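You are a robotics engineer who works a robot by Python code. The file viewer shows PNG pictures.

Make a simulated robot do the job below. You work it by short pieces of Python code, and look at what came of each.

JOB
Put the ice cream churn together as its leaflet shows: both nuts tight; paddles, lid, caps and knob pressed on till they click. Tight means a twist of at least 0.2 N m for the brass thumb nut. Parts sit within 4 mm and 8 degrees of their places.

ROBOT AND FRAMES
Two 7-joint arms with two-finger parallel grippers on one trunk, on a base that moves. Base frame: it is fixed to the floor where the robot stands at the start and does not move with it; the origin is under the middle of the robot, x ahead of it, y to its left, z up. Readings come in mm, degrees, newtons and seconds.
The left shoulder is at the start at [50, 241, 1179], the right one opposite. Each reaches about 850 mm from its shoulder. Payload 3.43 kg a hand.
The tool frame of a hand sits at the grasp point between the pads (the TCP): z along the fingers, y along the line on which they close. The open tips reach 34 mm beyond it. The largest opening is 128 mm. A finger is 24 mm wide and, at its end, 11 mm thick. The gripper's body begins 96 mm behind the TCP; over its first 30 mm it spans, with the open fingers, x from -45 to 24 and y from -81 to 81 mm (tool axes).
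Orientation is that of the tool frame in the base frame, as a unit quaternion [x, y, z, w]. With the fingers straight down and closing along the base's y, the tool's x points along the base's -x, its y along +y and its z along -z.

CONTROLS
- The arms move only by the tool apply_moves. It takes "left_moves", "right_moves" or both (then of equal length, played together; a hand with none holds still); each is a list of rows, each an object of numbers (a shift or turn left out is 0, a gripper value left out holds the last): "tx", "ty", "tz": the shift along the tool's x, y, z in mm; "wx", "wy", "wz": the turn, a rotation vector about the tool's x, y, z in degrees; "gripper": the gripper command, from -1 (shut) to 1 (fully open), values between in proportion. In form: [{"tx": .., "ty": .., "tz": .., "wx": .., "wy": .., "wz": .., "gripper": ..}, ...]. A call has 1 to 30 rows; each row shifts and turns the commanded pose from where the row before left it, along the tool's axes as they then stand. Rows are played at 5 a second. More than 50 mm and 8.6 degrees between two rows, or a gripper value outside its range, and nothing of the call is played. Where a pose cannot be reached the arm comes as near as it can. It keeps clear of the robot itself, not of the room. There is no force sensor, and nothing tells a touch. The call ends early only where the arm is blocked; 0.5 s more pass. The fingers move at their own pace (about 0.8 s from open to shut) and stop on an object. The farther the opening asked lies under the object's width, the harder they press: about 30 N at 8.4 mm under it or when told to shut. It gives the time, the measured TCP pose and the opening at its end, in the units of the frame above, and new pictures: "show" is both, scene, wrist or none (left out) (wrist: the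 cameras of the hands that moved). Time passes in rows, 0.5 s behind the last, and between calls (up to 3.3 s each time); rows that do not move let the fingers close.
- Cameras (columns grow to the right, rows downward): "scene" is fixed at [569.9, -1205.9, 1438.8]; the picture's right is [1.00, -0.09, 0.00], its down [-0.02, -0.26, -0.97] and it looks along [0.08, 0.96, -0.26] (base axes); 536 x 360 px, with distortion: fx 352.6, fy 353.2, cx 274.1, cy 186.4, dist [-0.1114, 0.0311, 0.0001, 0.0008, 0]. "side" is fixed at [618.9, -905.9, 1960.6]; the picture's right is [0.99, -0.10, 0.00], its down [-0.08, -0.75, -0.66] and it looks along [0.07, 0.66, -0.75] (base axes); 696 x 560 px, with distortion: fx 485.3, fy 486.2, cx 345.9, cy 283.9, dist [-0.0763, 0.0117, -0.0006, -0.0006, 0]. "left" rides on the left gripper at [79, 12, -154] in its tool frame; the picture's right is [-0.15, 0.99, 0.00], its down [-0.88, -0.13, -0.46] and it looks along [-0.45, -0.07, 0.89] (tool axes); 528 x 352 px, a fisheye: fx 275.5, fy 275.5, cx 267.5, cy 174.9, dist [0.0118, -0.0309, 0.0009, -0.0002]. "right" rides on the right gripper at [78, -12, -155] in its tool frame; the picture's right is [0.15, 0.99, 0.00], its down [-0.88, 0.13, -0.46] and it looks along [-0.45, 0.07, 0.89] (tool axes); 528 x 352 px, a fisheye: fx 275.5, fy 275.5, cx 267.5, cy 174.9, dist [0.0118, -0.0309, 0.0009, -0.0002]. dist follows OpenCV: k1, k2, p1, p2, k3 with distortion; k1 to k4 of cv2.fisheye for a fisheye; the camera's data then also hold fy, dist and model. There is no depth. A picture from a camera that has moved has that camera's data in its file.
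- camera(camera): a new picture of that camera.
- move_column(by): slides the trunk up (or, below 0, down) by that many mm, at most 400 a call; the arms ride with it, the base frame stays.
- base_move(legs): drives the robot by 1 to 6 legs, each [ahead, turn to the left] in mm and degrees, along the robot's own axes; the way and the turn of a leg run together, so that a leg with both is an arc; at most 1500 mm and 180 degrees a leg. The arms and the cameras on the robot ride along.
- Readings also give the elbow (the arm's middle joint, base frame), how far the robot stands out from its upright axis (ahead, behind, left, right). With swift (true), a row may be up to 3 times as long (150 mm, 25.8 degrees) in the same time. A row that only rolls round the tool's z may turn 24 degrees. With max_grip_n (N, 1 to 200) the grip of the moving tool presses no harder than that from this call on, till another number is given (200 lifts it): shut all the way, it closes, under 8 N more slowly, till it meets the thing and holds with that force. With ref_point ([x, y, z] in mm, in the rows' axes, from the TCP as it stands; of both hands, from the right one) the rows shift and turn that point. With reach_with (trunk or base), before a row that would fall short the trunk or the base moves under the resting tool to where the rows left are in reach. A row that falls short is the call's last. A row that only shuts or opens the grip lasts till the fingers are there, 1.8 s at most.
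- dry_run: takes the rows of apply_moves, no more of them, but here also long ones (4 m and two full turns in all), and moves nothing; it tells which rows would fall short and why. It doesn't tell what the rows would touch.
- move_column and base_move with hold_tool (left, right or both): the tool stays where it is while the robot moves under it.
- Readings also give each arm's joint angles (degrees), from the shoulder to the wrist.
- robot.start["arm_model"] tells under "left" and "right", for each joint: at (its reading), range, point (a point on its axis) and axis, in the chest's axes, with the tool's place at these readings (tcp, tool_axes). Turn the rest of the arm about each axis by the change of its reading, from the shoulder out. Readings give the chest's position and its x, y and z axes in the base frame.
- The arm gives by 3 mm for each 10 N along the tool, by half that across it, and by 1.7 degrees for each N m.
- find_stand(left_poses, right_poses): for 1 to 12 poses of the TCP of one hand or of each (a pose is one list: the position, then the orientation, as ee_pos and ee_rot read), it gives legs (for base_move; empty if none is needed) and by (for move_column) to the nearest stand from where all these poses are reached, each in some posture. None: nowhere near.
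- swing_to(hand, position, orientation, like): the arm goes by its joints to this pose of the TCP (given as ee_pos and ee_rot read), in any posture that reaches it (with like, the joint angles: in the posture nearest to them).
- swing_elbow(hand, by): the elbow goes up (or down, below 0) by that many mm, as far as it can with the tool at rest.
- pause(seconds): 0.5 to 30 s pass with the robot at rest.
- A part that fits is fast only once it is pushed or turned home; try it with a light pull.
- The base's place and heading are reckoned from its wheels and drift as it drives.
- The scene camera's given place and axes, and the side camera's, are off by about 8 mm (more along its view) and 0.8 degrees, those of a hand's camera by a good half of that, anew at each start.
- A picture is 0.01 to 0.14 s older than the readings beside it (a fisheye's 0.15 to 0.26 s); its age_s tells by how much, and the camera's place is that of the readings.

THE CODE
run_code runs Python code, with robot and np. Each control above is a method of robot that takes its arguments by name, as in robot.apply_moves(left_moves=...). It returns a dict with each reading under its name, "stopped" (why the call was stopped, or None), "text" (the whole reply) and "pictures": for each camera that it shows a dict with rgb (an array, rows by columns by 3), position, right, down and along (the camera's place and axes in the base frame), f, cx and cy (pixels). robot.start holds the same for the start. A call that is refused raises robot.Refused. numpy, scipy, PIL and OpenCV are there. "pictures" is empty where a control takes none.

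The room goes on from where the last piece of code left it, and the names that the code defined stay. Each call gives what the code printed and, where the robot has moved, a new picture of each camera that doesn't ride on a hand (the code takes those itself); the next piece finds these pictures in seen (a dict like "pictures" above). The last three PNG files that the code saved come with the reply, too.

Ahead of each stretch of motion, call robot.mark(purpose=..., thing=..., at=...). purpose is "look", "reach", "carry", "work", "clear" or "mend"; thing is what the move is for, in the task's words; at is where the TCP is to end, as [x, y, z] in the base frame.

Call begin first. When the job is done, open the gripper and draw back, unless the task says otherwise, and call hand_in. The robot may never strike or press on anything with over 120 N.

Request:
begin()

```text
The code runs in /workdir/runs/start0.
t: 0.0
left_ee_pos: [297.7, 65.9, 1184.0]
left_ee_rot: [-0.001, 1.0, 0.0, 0.0]
left_gripper_width: 128.0
left_joint angles: [114.9, 23.1, -68.3, 108.8, -56.1, 109.7, -83.6]
left_elbow: [313.3, 346.0, 1310.1]
right_ee_pos: [266.1, -148.6, 1148.0]
right_ee_rot: [0.0, 1.0, 0.0, 0.0]
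right_gripper_width: 128.0
right_joint angles: [-18.9, 141.9, 59.6, 126.0, -35.6, 80.7, -112.5]
right_elbow: [141.6, -419.2, 1415.5]
trunk travel left (down, up): [-350.0, 51.0]
robot x, y, heading: [0.1, -1.0, -0.1]
stands out: [376.0, 280.0, 410.0, 489.0]
chest position: [-1.3, -0.5, 1179.1]
chest axes: [[1.0, 0.0, 0.0], [0.0, 1.0, 0.0], [0.0, 0.0, 1.0]]
at 0 s; pictures: scene, side
```

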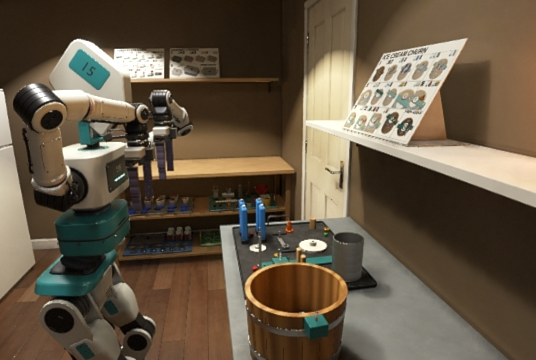

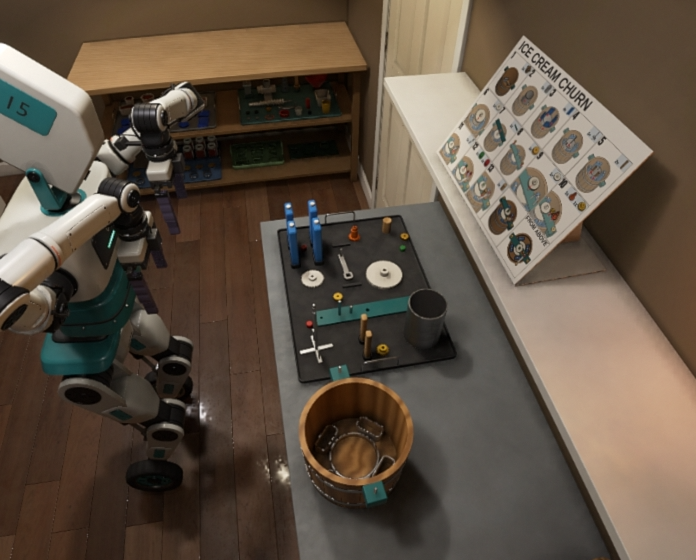

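```python
import numpy as np, cv2, json
from PIL import Image
print(robot.start.keys())
for k,v in robot.start.items():
    if k not in('pictures','text'): print(k, v)
P=robot.start['pictures']
for k,v in P.items():
    print(k,{a:(b if a!='rgb' else b.shape) for a,b in v.items()})
def save(rgb,name,box=None,s=1):
    im=Image.fromarray(rgb)
    if box: im=im.crop(box)
    if s!=1: im=im.resize((int(im.width*s),int(im.height*s)),Image.LANCZOS)
    im.save(name)
save(P['side']['rgb'],'a.png',(420,20,680,300),4)
save(P['side']['rgb'],'b.png',(250,180,480,520),4)
save(P['scene']['rgb'],'c.png',(330,20,490,160),6)
```

```text
dict_keys(['stopped', 'text', 't', 'left_ee_pos', 'left_ee_rot', 'left_gripper_width', 'left_joint angles', 'left_elbow', 'right_ee_pos', 'right_ee_rot', 'right_gripper_width', 'right_joint angles', 'right_elbow', 'trunk travel left (down, up)', 'robot x, y, heading', 'stands out', 'chest position', 'chest axes', 'pictures', 'arm_model'])
stopped None
t 0.0
left_ee_pos [297.7, 65.9, 1184.0]
left_ee_rot [-0.001, 1.0, 0.0, 0.0]
left_gripper_width 128.0
left_joint angles [114.9, 23.1, -68.3, 108.8, -56.1, 109.7, -83.6]
left_elbow [313.3, 346.0, 1310.1]
right_ee_pos [266.1, -148.6, 1148.0]
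right_ee_rot [0.0, 1.0, 0.0, 0.0]
right_gripper_width 128.0
right_joint angles [-18.9, 141.9, 59.6, 126.0, -35.6, 80.7, -112.5]
right_elbow [141.6, -419.2, 1415.5]
trunk travel left (down, up) [-350.0, 51.0]
robot x, y, heading [0.1, -1.0, -0.1]
stands out [376.0, 280.0, 410.0, 489.0]
chest position [-1.3, -0.5, 1179.1]
chest axes [[1.0, 0.0, 0.0], [0.0, 1.0, 0.0], [0.0, 0.0, 1.0]]
arm_model {'left': {'at': [114.91, 23.13, -68.27, 108.85, -56.13, 109.65, -83.57], 'range': [[-66.0, 170.0], [-23.0, 147.0], [-147.0, 147.0], [2.0, 144.0], [-164.0, 164.0], [-115.0, 115.0], [-172.0, 172.0]], 'point': [[50.0, 176.7, 0.0], [50.0, 241.1, 0.0], [127.6, 277.7, 36.0], [312.1, 345.8, 129.9], [319.0, 257.9, 172.8], [297.8, 67.1, 241.8], [297.8, 67.0, 186.8]], 'axis': [[0.0, -1.0, 0.0], [-0.4212, 0.0, 0.907], [-0.8341, -0.3928, -0.3873], [0.5231, -0.3405, -0.7813], [0.1039, 0.9353, -0.3381], [0.9939, -0.1103, 0.0002], [0.0, 0.0019, 1.0]], 'slides': [False, False, False, False, False, False, False], 'tcp': [297.8, 66.7, 5.8], 'tool_axes': [[-1.0, -0.0016, 0.0], [-0.0016, 1.0, -0.0019], [0.0, -0.0019, -1.0]]}, 'right': {'at': [-18.86, 141.85, 59.58, 126.0, -35.6, 80.65, -112.5], 'range': [[-66.0, 170.0], [-23.0, 147.0], [-147.0, 147.0], [2.0, 144.0], [-164.0, 164.0], [-115.0, 115.0], [-172.0, 172.0]], 'point': [[50.0, -176.8, 0.0], [50.0, -241.2, 0.0], [73.6, -298.6, 69.2], [141.8, -419.1, 237.5], [189.8, -333.6, 238.0], [266.8, -147.6, 204.9], [266.8, -147.5, 149.9]], 'axis': [[0.0, -1.0, 0.0], [-0.9463, 0.0, 0.3232], [0.2542, -0.6177, 0.7442], [-0.715, 0.3982, 0.5747], [0.3775, 0.9117, -0.1621], [-0.9239, 0.3826, 0.0003], [-0.0002, 0.0003, -1.0]], 'slides': [False, False, False, False, False, False, False], 'tcp': [266.8, -147.5, -31.1], 'tool_axes': [[-1.0, -0.0001, 0.0002], [-0.0001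, 1.0, 0.0003], [-0.0002, 0.0003, -1.0]]}}
scene {'position': array([  569.9, -1205.9,  1438.8]), 'right': array([ 0.9963, -0.0861,  0.    ]), 'down': array([-0.0223, -0.2576, -0.966 ]), 'along': array([ 0.0831,  0.9624, -0.2586]), 'f': 352.6, 'cx': 274.1, 'cy': 186.4, 'fy': 353.2, 'dist': array([-1.114e-01,  3.110e-02,  1.000e-04,  8.000e-04,  0.000e+00]), 'model': 'radial', 'age_s': 0.113, 'rgb': (360, 536, 3)}
right {'position': array([ 189.7, -158.5, 1303.8]), 'right': array([-0.1451,  0.9894, -0.0011]), 'down': array([0.8809, 0.1297, 0.4551]), 'along': array([ 0.4504,  0.0651, -0.8904]), 'f': 275.5, 'cx': 267.5, 'cy': 174.9, 'fy': 275.5, 'dist': array([ 0.0118, -0.0309,  0.0009, -0.0002]), 'model': 'fisheye', 'age_s': 0.183, 'rgb': (352, 528, 3)}
left {'position': array([ 217.9,   79. , 1339.4]), 'right': array([ 0.1438,  0.9896, -0.0015]), 'down': array([ 0.8807, -0.1273,  0.4561]), 'along': array([ 0.4511, -0.0669, -0.8899]), 'f': 275.5, 'cx': 267.5, 'cy': 174.9, 'fy': 275.5, 'dist': array([ 0.0118, -0.0309,  0.0009, -0.0002]), 'model': 'fisheye', 'age_s': 0.23, 'rgb': (352, 528, 3)}
side {'position': array([ 618.9, -905.9, 1960.6]), 'right': array([ 0.995 , -0.1002,  0.    ]), 'down': array([-0.0752, -0.7473, -0.6603]), 'along': array([ 0.0661,  0.6569, -0.751 ]), 'f': 485.3, 'cx': 345.9, 'cy': 283.9, 'fy': 486.2, 'dist': array([-0.0763,  0.0117, -0.0006, -0.0006,  0.    ]), 'model': 'radial', 'age_s': 0.116, 'rgb': (560, 696, 3)}
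at 0 s; pictures: a.png, b.png, c.png
```

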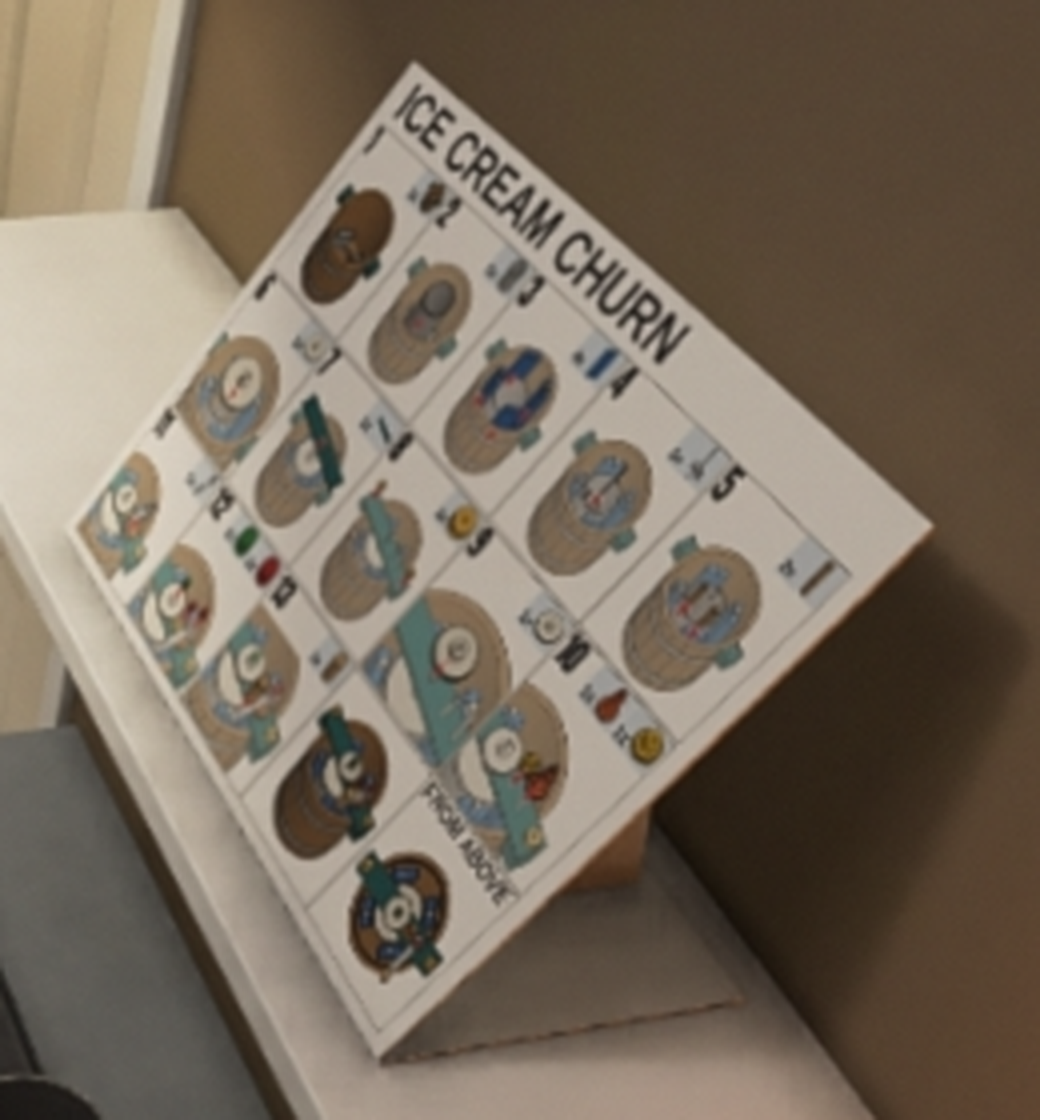

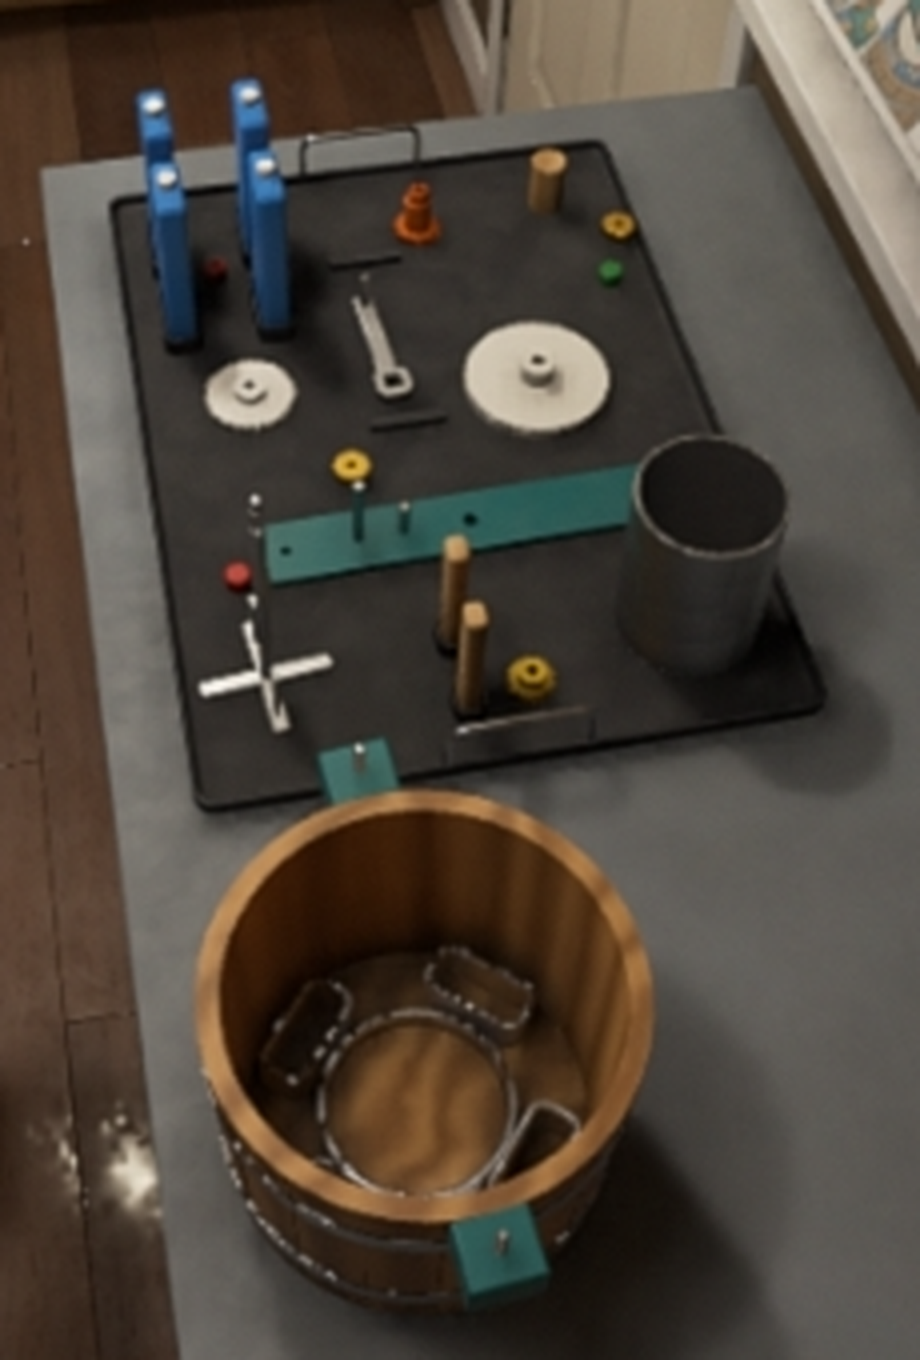

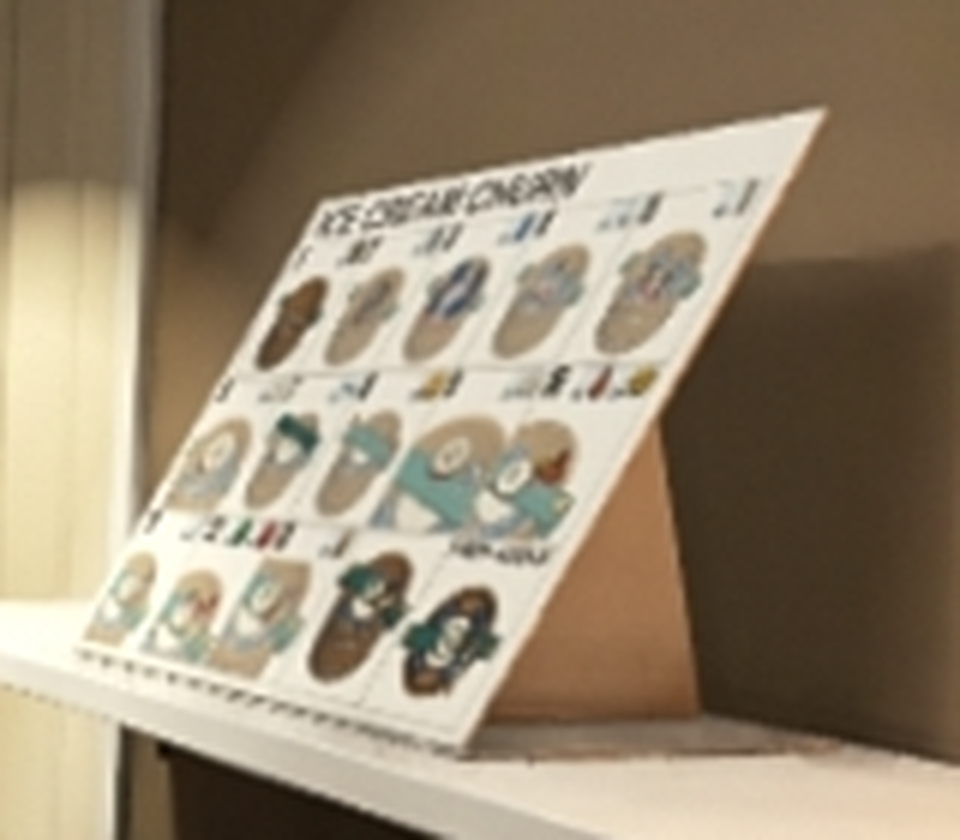

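```python
from scipy.spatial.transform import Rotation as R
from scipy.optimize import least_squares
np.set_printoptions(precision=2,suppress=True,linewidth=150)
def Kof(c): return np.array([[c['f'],0,c['cx']],[0,c.get('fy',c['f']),c['cy']],[0,0,1.]])
def Rof(c):
    M=np.array([c['right'],c['down'],c['along']],float)
    u,s,vt=np.linalg.svd(M); return u@vt
def ray(c,uv):
    uv=np.array(uv,float).reshape(-1,1,2)
    if c['model']=='fisheye':
        d=np.array(c['dist'],float)
        x=(uv[:,0,0]-c['cx'])/c['f']; y=(uv[:,0,1]-c['cy'])/c['fy']
        td=np.hypot(x,y); t=td.copy()
        for i in range(20):
            f=t*(1+d[0]*t**2+d[1]*t**4+d[2]*t**6+d[3]*t**8)-td
            df=1+3*d[0]*t**2+5*d[1]*t**4+7*d[2]*t**6+9*d[3]*t**8
            t-=f/df
        s=np.sin(t)/np.maximum(td,1e-9)
        v=np.c_[x*s,y*s,np.cos(t)]
    else:
        n=cv2.undistortPointsIter(uv,Kof(c),np.array(c['dist'],float),None,None,(3,100,1e-9))[:,0]
        v=np.c_[n,np.ones(len(n))]; v/=np.linalg.norm(v,axis=1)[:,None]
    w=v@Rof(c)
    return w[0] if len(w)==1 else w
def proj(c,X):
    X=np.array(X,float).reshape(-1,3)
    v=(X-c['position'])@Rof(c).T
    d=np.array(c['dist'],float)
    if c['model']=='fisheye':
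        r=np.hypot(v[:,0],v[:,1]); t=np.arctan2(r,v[:,2])
        td=t*(1+d[0]*t**2+d[1]*t**4+d[2]*t**6+d[3]*t**8)
        s=td/np.maximum(r,1e-9)
        o=np.c_[c['cx']+c['f']*v[:,0]*s,c['cy']+c['fy']*v[:,1]*s]
    else:
        x=v[:,0]/v[:,2]; y=v[:,1]/v[:,2]; r2=x*x+y*y
        k=1+d[0]*r2+d[1]*r2**2+d[4]*r2**3
        xd=x*k+2*d[2]*x*y+d[3]*(r2+2*x*x); yd=y*k+d[2]*(r2+2*y*y)+2*d[3]*x*y
        o=np.c_[c['cx']+c['f']*xd,c['cy']+c['fy']*yd]
    return o[0] if len(o)==1 else o
def onz(c,uv,z):
    d=np.atleast_2d(ray(c,uv)); p=np.array(c['position'],float)
    o=p+d*((z-p[2])/d[:,2])[:,None]
    return o[0] if len(o)==1 else o
def tri(*obs):
    A=np.zeros((3,3));b=np.zeros(3)
    for c,uv in obs:
        d=ray(c,uv);M=np.eye(3)-np.outer(d,d);A+=M;b+=M@c['position']
    X=np.linalg.solve(A,b)
    return X,[np.round(proj(c,X)-uv,1) for c,uv in obs]
save(P['left']['rgb'],'a.png',None,2)
save(P['right']['rgb'],'b.png',None,2)
save(P['scene']['rgb'],'c.png',(210,180,400,360),6)
S0=P['side'];C0=P['scene']
for n,a,b in [('leafTL',(523.5,35.5),(383.5,53)),('leafTR',(653,151),(467.5,38)),('leafBR',(515.5,285),(407,146)),('leafBL',(437,151),(343,128))]:
    print(n,tri((S0,a),(C0,b)))
```

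```text
leafTL (array([1069.25,   49.18, 1579.95]), [array([-1.7,  0. ]), array([ 1. , -0.1])])
leafTR (array([1120.66, -360.7 , 1577.82]), [array([-0.9, -0.1]), array([ 0.5, -0.1])])
leafBR (array([ 977.64, -371.17, 1311.66]), [array([-0.6, -0.1]), array([ 0.4, -0. ])])
leafBL (array([ 930.74,   52.45, 1314.4 ]), [array([-0.3, -0. ]), array([ 0.2, -0. ])])
at 0 s; pictures: a.png, b.png, c.png
```

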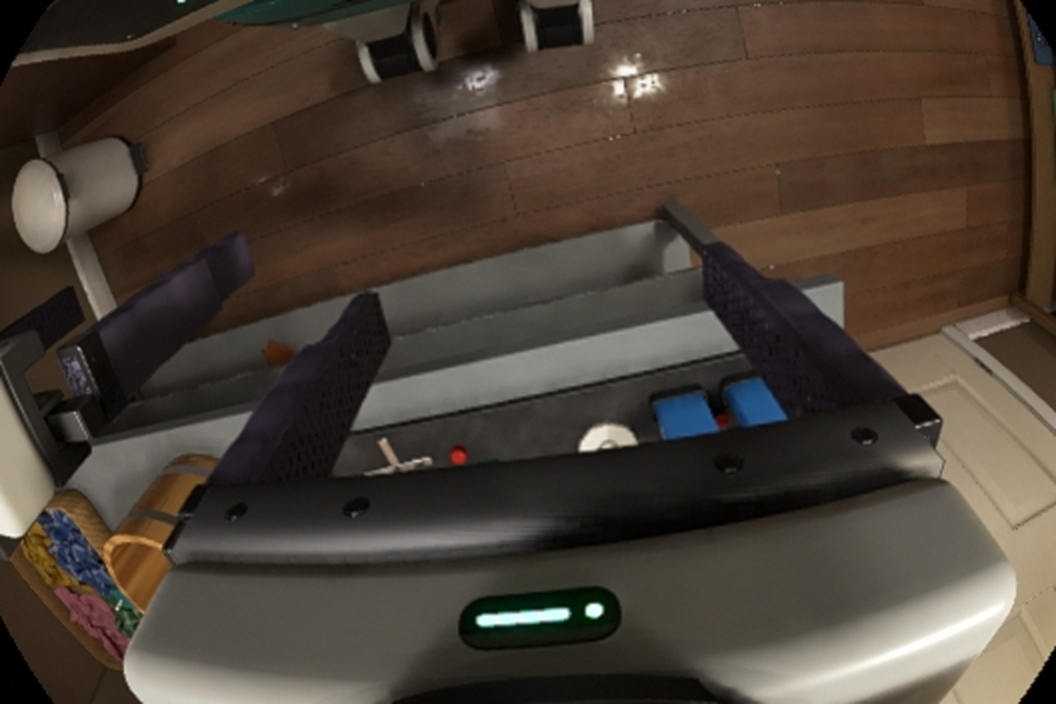

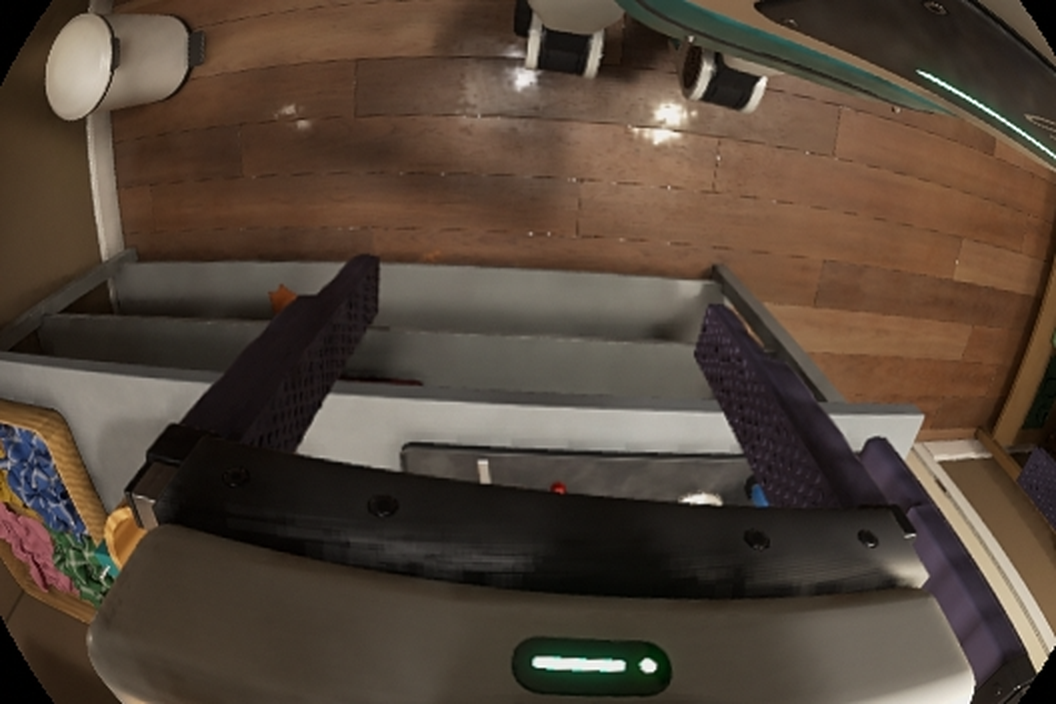

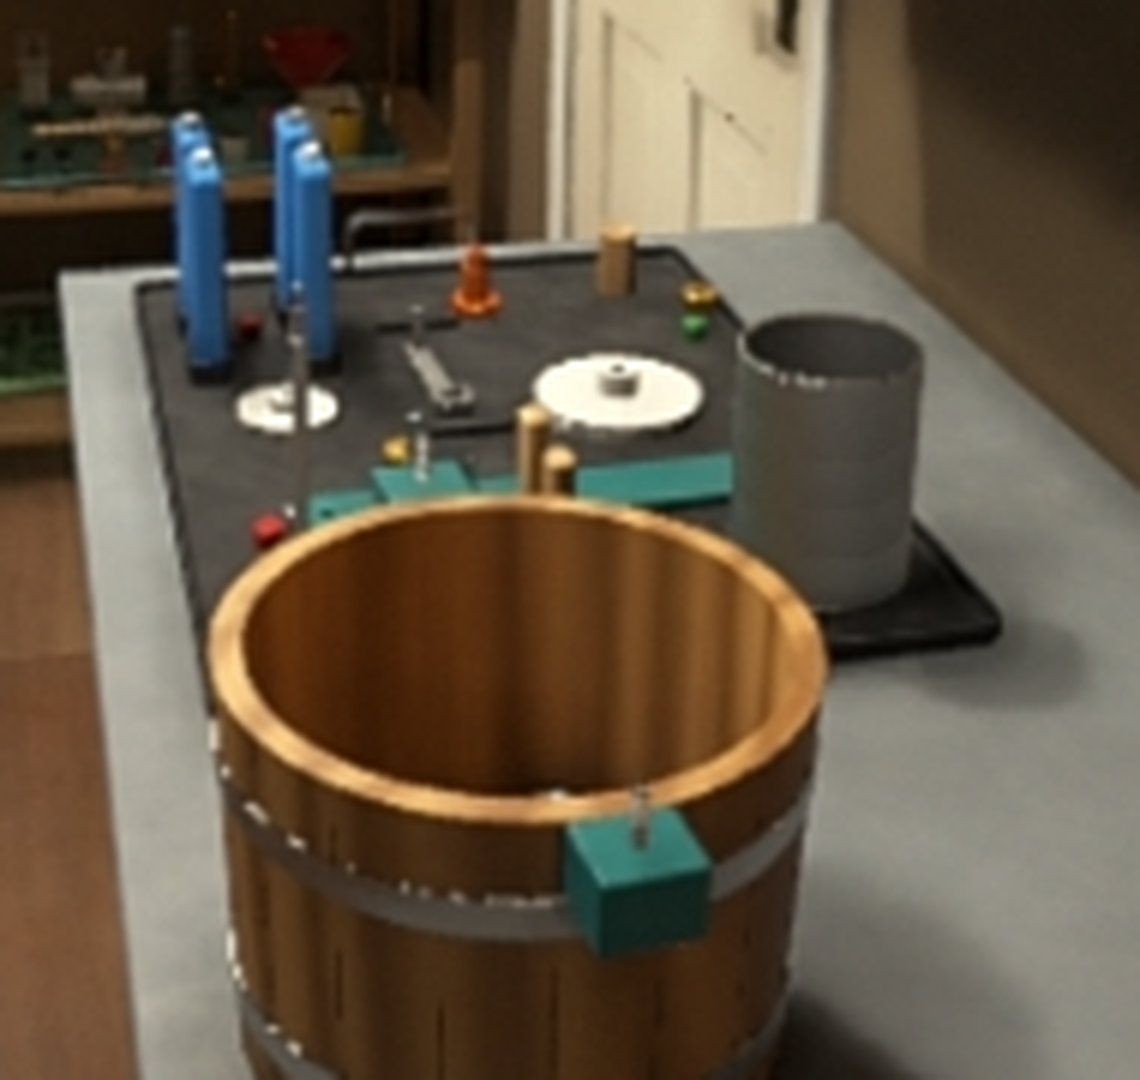

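```python
def un(uv,off,s): return (np.array(uv,float)+.5)/s-.5+np.array(off)
sd=lambda uv:un(uv,(250,180),4); sc=lambda uv:un(uv,(210,180),6)
pts={'tableFL':((42,170),(60,272)),'tableFR':((755,88),(835,223)),
'ice_nl':((166,177),(202,155)),'ice_nr':((265,165),(310,150)),'ice_fl':((152,104),(188,121)),'ice_fr':((249,94),(293,115)),
'pinion_top':((418,190),(476,250)),'knob_top':((548,160),(618,233)),'nutfar':((617,223),(698,292)),'green':((610,270),(694,323)),
'red1':((215,268),(248,322)),'gear':((249,384),(286,396)),'lidhub':((538,361),(619,373)),'red2':((237,573),(268,526)),
'yellow':((351,463),(400,447)),'can_top':((709,496),(830,350)),'pad_far':((456,544),(533,413)),'pad_near':((474,611),(559,457)),
'stud_far':((359,748),(420,440)),'stud_near':((502,1234),(641,795)),'stud_near_base':((503,1254),(641,845)),'trayNR':((822,700),(998,625)),'dashtop':((255,498),(298,287))}
for n,(a,b) in pts.items(): print(n,*tri((S0,sd(a)),(C0,sc(b))))
def rect_leaf(c,quad,W=1600,H=1150):
    TL,TR,BR,BL=[np.array(q,float) for q in quad]
    u,v=np.meshgrid(np.linspace(0,1,W),np.linspace(0,1,H))
    X=(TL*((1-u)*(1-v))[...,None]+TR*(u*(1-v))[...,None]+BR*(u*v)[...,None]+BL*((1-u)*v)[...,None])
    p=proj(c,X.reshape(-1,3)).reshape(H,W,2).astype(np.float32)
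    return cv2.remap(c['rgb'],p[...,0],p[...,1],cv2.INTER_CUBIC)
LQ=[(1069,49,1580),(1120.7,-360.7,1578),(977.6,-371,1311.7),(930.7,52.5,1314.4)]
save(rect_leaf(S0,LQ),'a.png')
```

```text
tableFL [444.46 417.46 814.45] [array([-0.4,  0. ]), array([0.3, 0. ])]
tableFR [1099.41  458.15  821.36] [array([-0., -0.]), array([ 0., -0.])]
ice_nl [563.25 210.23 978.54] [array([-0.4, -0. ]), array([0.3, 0. ])]
ice_nr [639.04 216.66 978.12] [array([-0.3, -0. ]), array([0.2, 0. ])]
ice_fl [553.58 300.96 975.75] [array([-0.6, -0. ]), array([0.4, 0. ])]
ice_fr [631.07 302.62 977.95] [array([-0.4, -0. ]), array([0.3, 0. ])]
pinion_top [767.72 297.43 868.6 ] [array([0., 0.]), array([-0., -0.])]
knob_top [882.13 323.57 869.01] [array([0.1, 0. ]), array([-0.1, -0. ])]
nutfar [935.45 273.82 837.55] [array([0.2, 0. ]), array([-0.1, -0. ])]
green [920.49 221.78 834.21] [array([0.2, 0. ]), array([-0.2, -0. ])]
red1 [593.39 260.29 831.06] [array([-0.2, -0. ]), array([0.2, 0. ])]
gear [615.41 127.55 830.75] [array([0., 0.]), array([-0., -0.])]
lidhub [843.59 117.52 843.37] [array([0.2, 0. ]), array([-0.2, -0. ])]
red2 [596.86 -54.98 829.01] [array([0.1, 0. ]), array([-0.1, -0. ])]
yellow [686.72  36.96 833.24] [array([-0.4, -0. ]), array([0.3, 0. ])]
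can_top [ 915.31 -121.75  959.91] [array([0.4, 0. ]), array([-0.4, -0. ])]
pad_far [ 746.2  -119.56  927.47] [array([0.1, 0. ]), array([-0.1, -0. ])]
pad_near [ 751.54 -175.02  926.96] [array([0.3, 0. ]), array([-0.2, -0. ])]
stud_far [ 662.06 -322.49 1011.53] [array([-0.3, -0. ]), array([0.3, 0. ])]
stud_near [ 707.31 -600.34 1010.48] [array([0.5, 0.1]), array([-0.5, -0. ])]
stud_near_base [ 707.63 -604.35  993.25] [array([0.3, 0. ]), array([-0.3, -0. ])]
trayNR [ 996.16 -203.47  825.39] [array([0.6, 0.1]), array([-0.5, -0. ])]
dashtop [ 614.11 -138.04 1015.6 ] [array([-0.1, -0. ]), array([0.1, 0. ])]
at 0 s; pictures: a.png
```

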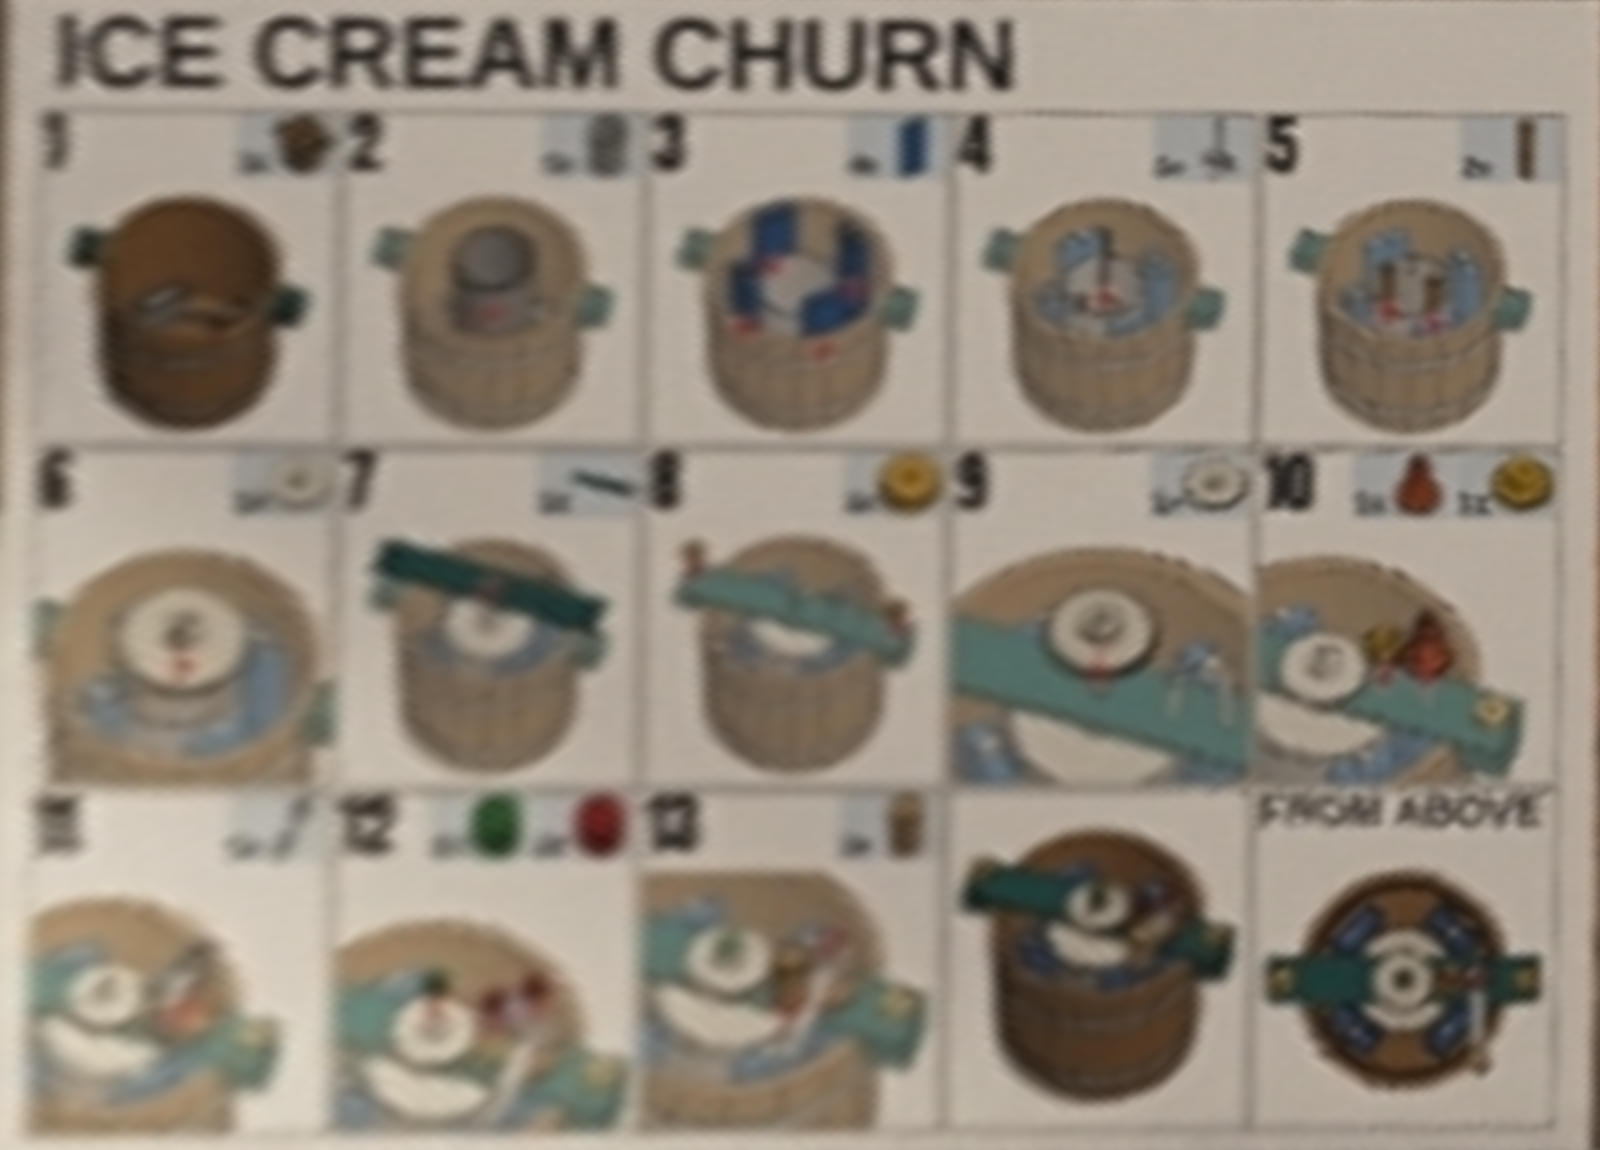

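```python
def gam(rgb,g=0.7): return (255*(rgb/255.)**g).astype(np.uint8)
save(gam(S0['rgb']),'a.png',(0,150,300,530),3.5)
save(gam(C0['rgb']),'b.png',(0,30,220,360),4)
def ortho(c,x0,x1,y0,y1,z,s=2,interp=cv2.INTER_CUBIC):
    # picture: right = -y, down = -x  (as the robot sees it from above)
    W=int((y1-y0)*s);H=int((x1-x0)*s)
    yy,xx=np.meshgrid(y1-(np.arange(W)+.5)/s,x1-(np.arange(H)+.5)/s)
    X=np.stack([xx,yy,np.full_like(xx,z)],-1)
    p=proj(c,X.reshape(-1,3)).reshape(H,W,2).astype(np.float32)
    return cv2.remap(c['rgb'],p[...,0],p[...,1],interp)
def grid(im,x0,x1,y0,y1,s,step=50,col=(255,255,0)):
    im=im.copy()
    for x in np.arange(np.ceil(x0/step)*step,x1,step):
        v=int((x1-x)*s); cv2.line(im,(0,v),(12,v),col,1); cv2.putText(im,'%d'%x,(14,v+4),0,.4,col,1)
        for y in np.arange(np.ceil(y0/step)*step,y1,step):
            cv2.drawMarker(im,(int((y1-y)*s),v),col,cv2.MARKER_CROSS,5,1)
    for y in np.arange(np.ceil(y0/step)*step,y1,step):
        u=int((y1-y)*s); cv2.line(im,(u,0),(u,12),col,1); cv2.putText(im,'%d'%y,(u-12,24),0,.4,col,1)
    return im
B=(400,1150,-700,480)
save(grid(gam(ortho(S0,*B,822,1.4)),*B,1.4),'c.png')
```

```text
at 0 s; pictures: a.png, b.png, c.png
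```

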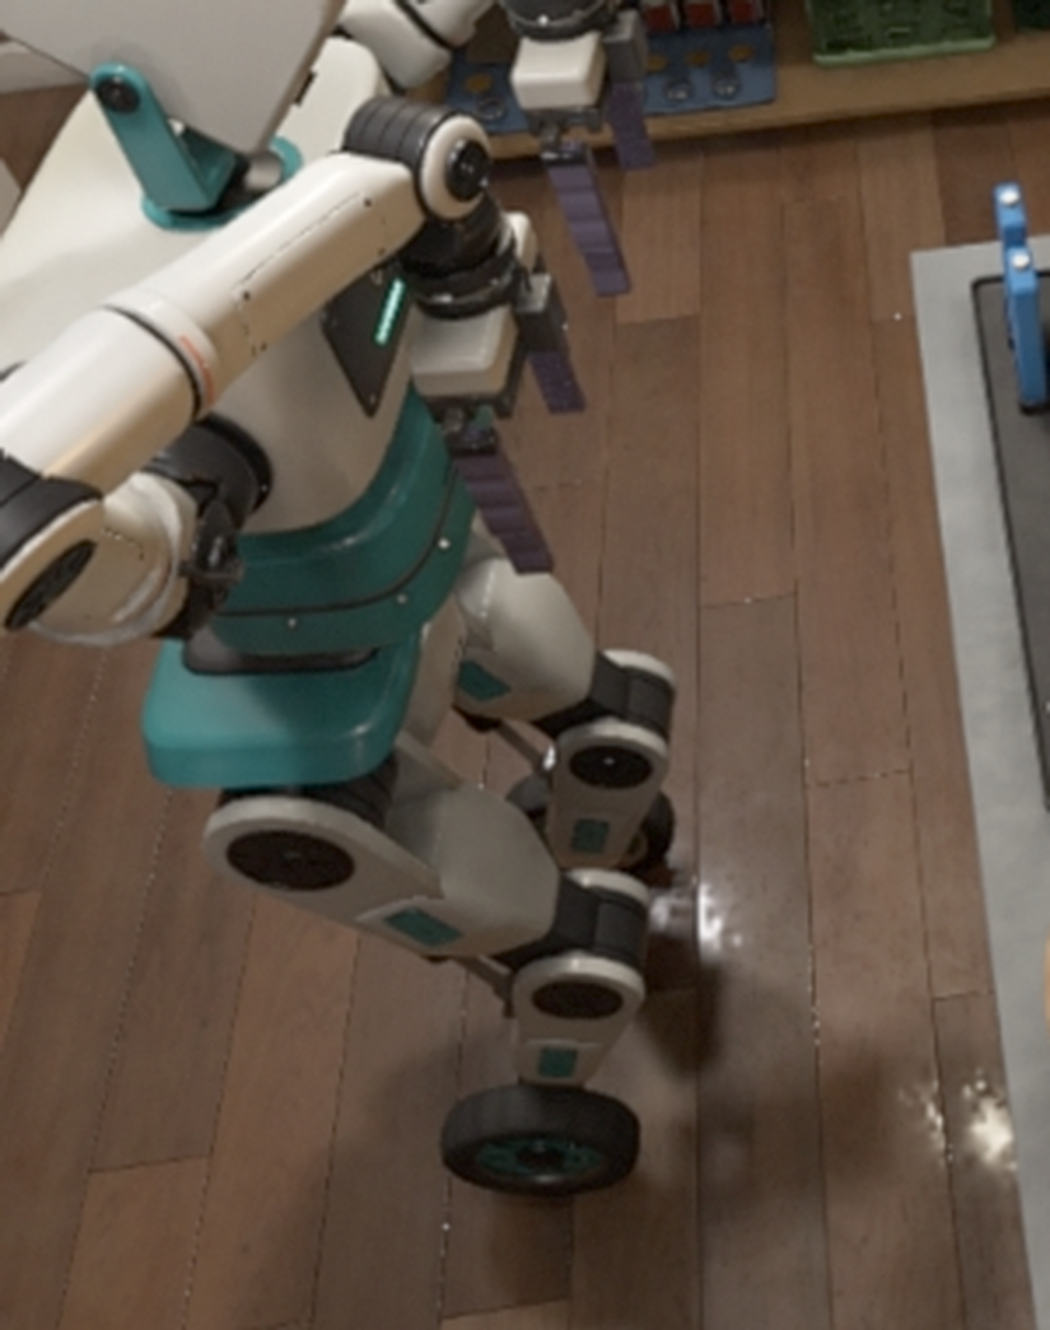

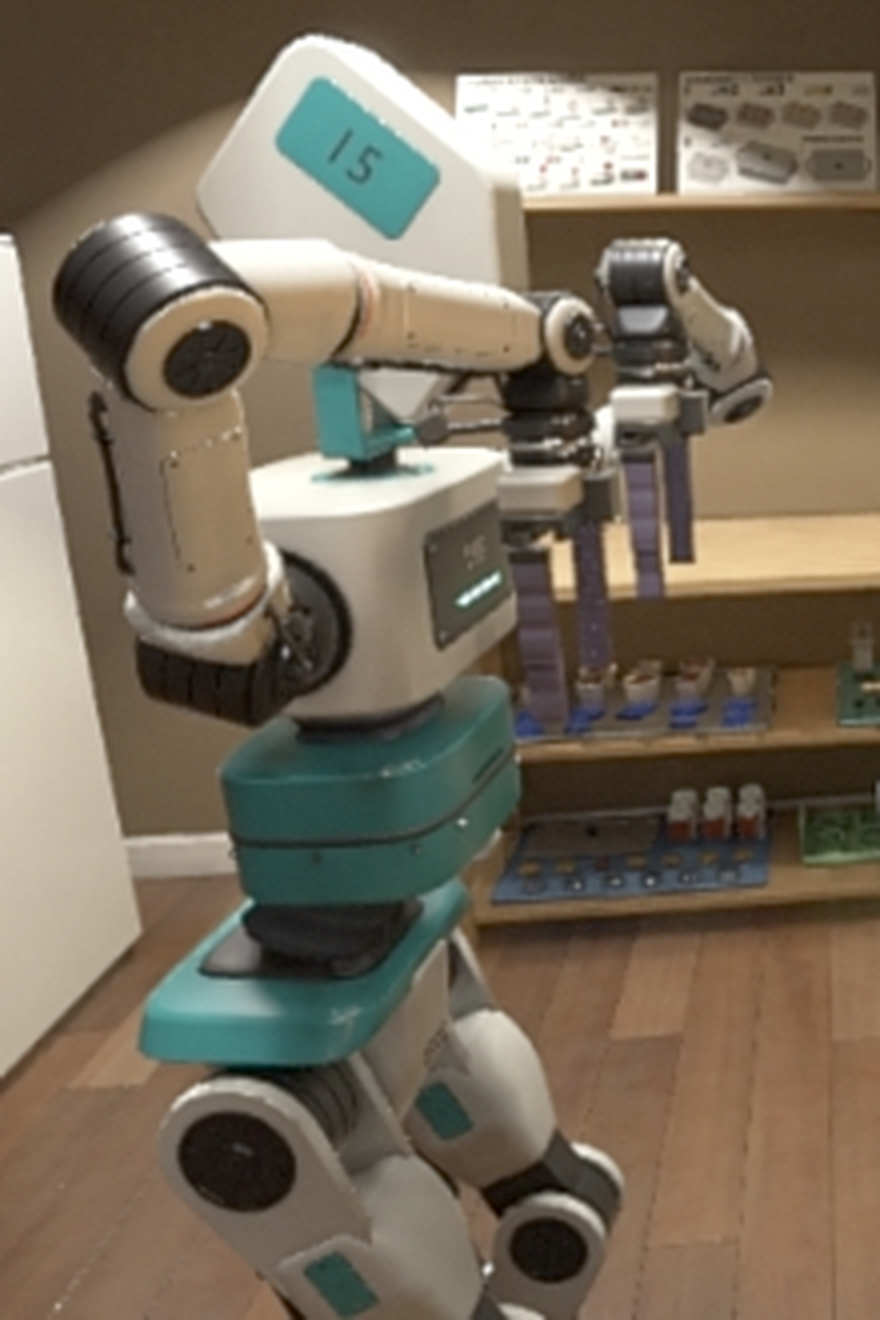

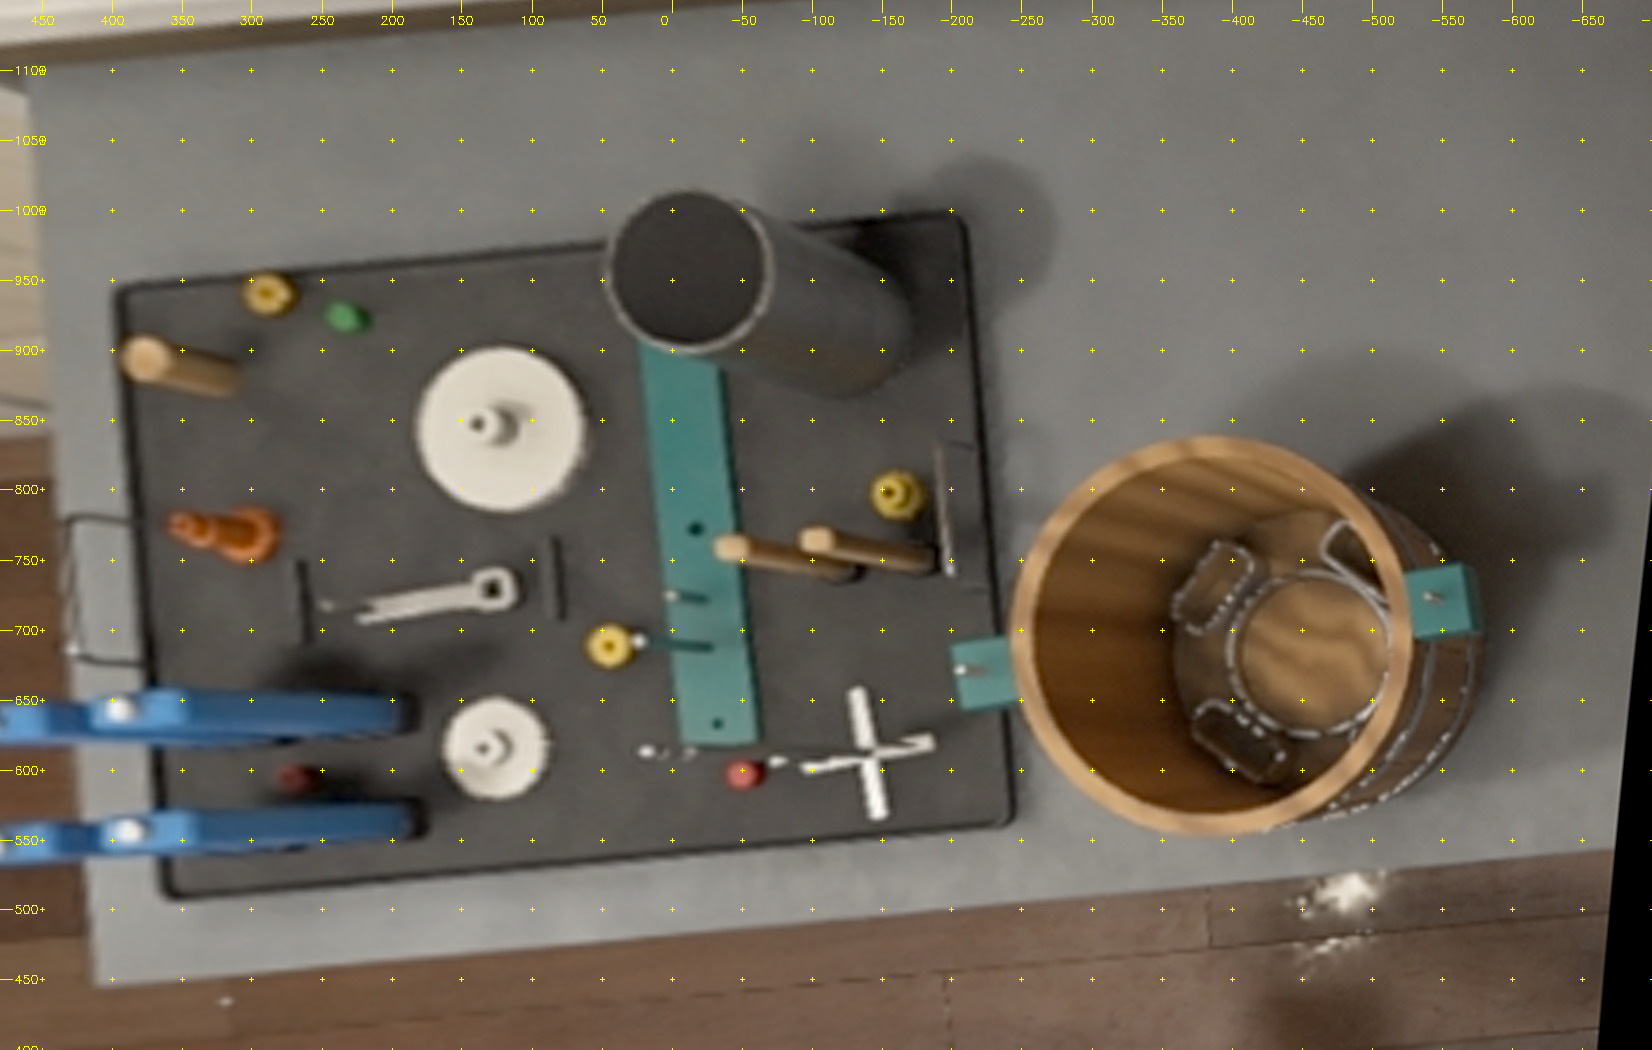

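```python
a=lambda uv:un(uv,(0,150),3.5); b=lambda uv:un(uv,(0,30),4)
print('lknee',*tri((S0,a((610,765))),(C0,b((548,1250)))))
print('rhip',*tri((S0,a((290,855))),(C0,b((237,1160)))))
print('lknee front',*tri((S0,a((676,690))),(C0,b((622,1185)))))
print('wheel bottom',onz(S0,a((540,1195)),0), onz(S0,a((535,1160)),100),onz(S0,a((640,1135)),100),onz(S0,a((442,1140)),100))
print('rknee',onz(S0,a((577,997)),330))
print('belly',*tri((S0,a((443,543))),(C0,b((463,824)))))
print('table edge',onz(S0,(260.5,222.5),818),onz(S0,(297,555),818))
AM=robot.start['arm_model']
def fk(side,q,full=False):
    m=AM[side]; Rm=np.eye(3); t=np.zeros(3); pts=[];axs=[]
    for i in range(7):
        p=np.array(m['point'][i]);ax=np.array(m['axis'][i]);ax=ax/np.linalg.norm(ax)
        pts.append(Rm@p+t);axs.append(Rm@ax)
        r=R.from_rotvec(ax*np.radians(q[i]-m['at'][i])).as_matrix()
        t=t+Rm@(p-r@p); Rm=Rm@r
    T=np.array(m['tool_axes']).T
    if full: return Rm@np.array(m['tcp'])+t,Rm@T,np.array(pts),np.array(axs)
    return Rm@np.array(m['tcp'])+t,Rm@T
for s in('left','right'):
    p,r,pts,ax=fk(s,np.zeros(7),True);print(s,p,r,pts,ax,sep='\n')
```

```text
lknee [ 70.01 114.31 386.07] [array([ 0.7, -0.1]), array([-0.6, -0. ])]
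rhip [ -85.71 -153.79  698.49] [array([ 0.2, -0.1]), array([-0.2, -0. ])]
lknee front [141.49 182.71 419.19] [array([ 0.5, -0. ]), array([-0.4, -0. ])]
wheel bottom [ -79.68 -207.21    0.  ] [ -54.93 -203.87  100.  ] [  58.31 -185.    100.  ] [-162.53 -173.53  100.  ]
rknee [  47.59 -125.32  330.  ]
belly [114.39 -48.9  963.39] [array([-0.1,  0. ]), array([0.1, 0. ])]
table edge [447.76 411.09 818.  ] [ 538.4 -663.2  818. ]
left
[  50.08  241.19 -846.06]
[[-1.  0.  0.]
 [ 0.  1. -0.]
 [-0. -0. -1.]]
[[  50.    176.7     0.  ]
 [  50.    241.1     0.  ]
 [  49.97  241.15  -93.04]
 [  70.03  241.18 -310.05]
 [  50.1   241.16 -406.06]
 [  50.07  241.16 -610.06]
 [  50.07  241.16 -665.06]]
[[ 0. -1.  0.]
 [ 1.  0. -0.]
 [ 0.  0.  1.]
 [-0. -1.  0.]
 [ 0.  0.  1.]
 [-0. -1.  0.]
 [-0.  0.  1.]]
right
[  50.07 -241.34 -845.97]
[[-1. -0.  0.]
 [-0.  1. -0.]
 [-0. -0. -1.]]
[[  50.   -176.8     0.  ]
 [  50.   -241.2     0.  ]
 [  49.97 -241.22  -92.95]
 [  69.98 -241.21 -309.97]
 [  49.98 -241.23 -405.96]
 [  50.04 -241.25 -609.97]
 [  49.98 -241.28 -664.97]]
[[ 0. -1.  0.]
 [-1.  0. -0.]
 [ 0. -0. -1.]
 [-0. -1.  0.]
 [ 0. -0. -1.]
 [-0. -1.  0.]
 [ 0. -0. -1.]]
at 0 s; pictures: none, as the robot has not moved
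```

```python
L0=P['left'];R0=P['right']
h2=lambda uv:un(uv,(0,0),2)
print('table corner',*tri((L0,h2((843,283))),(R0,h2((922,414))),(S0,(260.5,222.5))))
print('low shelf corner',*tri((L0,h2((660,222))),(R0,h2((718,281)))))
print('leg foot',*tri((L0,h2((666,202))),(R0,h2((716,265)))))
print('edge by R',onz(R0,h2([(100,372),(330,395),(560,405),(830,413)]),818))
print('edge by L',onz(L0,h2([(120,438),(400,384),(600,338),(830,286)]),818))
for z in(100,200): print('lowshelf',z,onz(R0,h2([(140,262),(400,264),(700,280)]),z))
for z in(400,500): print('midshelf',z,onz(R0,h2([(60,316),(400,328),(680,343)]),z))
print('knees',*tri((L0,h2((528,50))),(R0,h2((690,92)))),*tri((L0,h2((590,44))),(R0,h2((758,110)))),*tri((L0,h2((372,82))),(R0,h2((533,72)))))
def Ry(a): return R.from_euler('y',a,degrees=True).as_matrix()
def Rx(a): return R.from_euler('x',a,degrees=True).as_matrix()
def Rz(a): return R.from_euler('z',a,degrees=True).as_matrix()
T0=np.diag([-1.,1,-1]); LIM=np.array(AM['left']['range'])
def down(yaw): return Rz(yaw)@T0    # yaw 0: camera on the -x side
def ik_all(side,p,Rt,n=72):
    # p,Rt in chest frame; returns (q, elbow)
    Mi=np.diag([1,-1.,1])
    if side=='right': p=Mi@p; Rt=Mi@Rt@Mi
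    W=p-236*Rt[:,2]-np.array([50,241.2,0]); d=np.linalg.norm(W)
    e=np.array([20,0,-310.]);f=np.array([-20,0,-300.]);le=np.linalg.norm(e);lf=np.linalg.norm(f)
    c=(d*d-le*le-lf*lf)/(2*le*lf)
    if abs(c)>1: return []
    q4=np.degrees(np.arccos(c)+np.arctan2(20,310)+np.arctan2(20,300))
    w=e+Ry(-q4)@f
    r0=R.align_vectors([W],[w])[0]
    Rs=(R.from_rotvec(np.outer(np.linspace(0,2*np.pi,n,endpoint=False),W/d))*r0)
    E=Rs.as_euler('YXZ',degrees=True)
    Rw=R.from_matrix(Ry(-q4).T)*Rs.inv()*R.from_matrix(Rt@T0.T)
    F=Rw.as_euler('ZYZ',degrees=True); el=Rs.apply(e)+np.array([50,241.2,0])
    wr=lambda a:(a+180)%360-180
    out=[]
    for i in range(n):
        a,b,c_=E[i]
        for s in([-a,b,c_],[wr(-a+180),wr(180-b),wr(c_+180)]):
            a2,b2,c2=F[i]
            for t in([a2,-b2,c2],[wr(a2+180),b2,wr(c2+180)]):
                q=np.array(s+[q4]+t)
                if np.all(q>=LIM[:,0]) and np.all(q<=LIM[:,1]): out.append((q,el[i]*([1,-1,1] if side=='right' else 1)))
    return out
for s in('left','right'):
    q=np.array(AM[s]['at']);p,r=fk(s,q);so=ik_all(s,p,r,360)
    print(s,min(so,key=lambda x:np.abs(x[0]-q).sum()))
```

```text
table corner [449.12 387.62 826.3 ] [array([0.2, 2. ]), array([3. , 0.1]), array([-0. ,  2.6])]
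low shelf corner [534.48 308.74 164.41] [array([ 0. , -0.7]), array([-0.2,  0.7])]
leg foot [535.84 359.62  -0.77] [array([-0. ,  0.6]), array([ 0.2, -0.6])]
edge by R [[ 550.25 -683.35  818.  ]
 [ 522.04 -336.24  818.  ]
 [ 495.36  -88.27  818.  ]
 [ 466.94  231.74  818.  ]]
edge by L [[ 539.58 -600.76  818.  ]
 [ 502.54 -116.83  818.  ]
 [ 477.53  109.3   818.  ]
 [ 449.69  374.23  818.  ]]
lowshelf 100 [[  687.08 -1187.92   100.  ]
 [  621.04  -415.95   100.  ]
 [  555.76   289.49   100.  ]]
lowshelf 200 [[  645.76 -1102.41   200.  ]
 [  585.21  -394.56   200.  ]
 [  525.35   252.27   200.  ]]
midshelf 400 [[  722.73 -1251.31   400.  ]
 [  637.61  -346.02   400.  ]
 [  592.34   172.78   400.  ]]
midshelf 500 [[  663.75 -1130.39   500.  ]
 [  588.05  -325.27   500.  ]
 [  547.79   136.13   500.  ]]
knees [150.55  75.52 440.15] [array([-0. , -0.7]), array([-0.2,  0.6])] [155.94 165.95 506.46] [array([-0.1, -1.3]), array([-0.4,  1.2])] [ 161.68 -166.32  486.76] [array([0. , 0.9]), array([ 0.3, -0.9])]
left (array([115.29,  23.26, -68.7 , 108.85, -55.94, 109.33, -83.8 ]), array([311.06, 346.49, 131.39]))
right (array([ -19.23,  141.7 ,   59.99,  126.  ,  -35.81,   80.85, -112.22]), array([ 143.09, -419.75,  236.54]))
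at 0 s; pictures: none, as the robot has not moved
```

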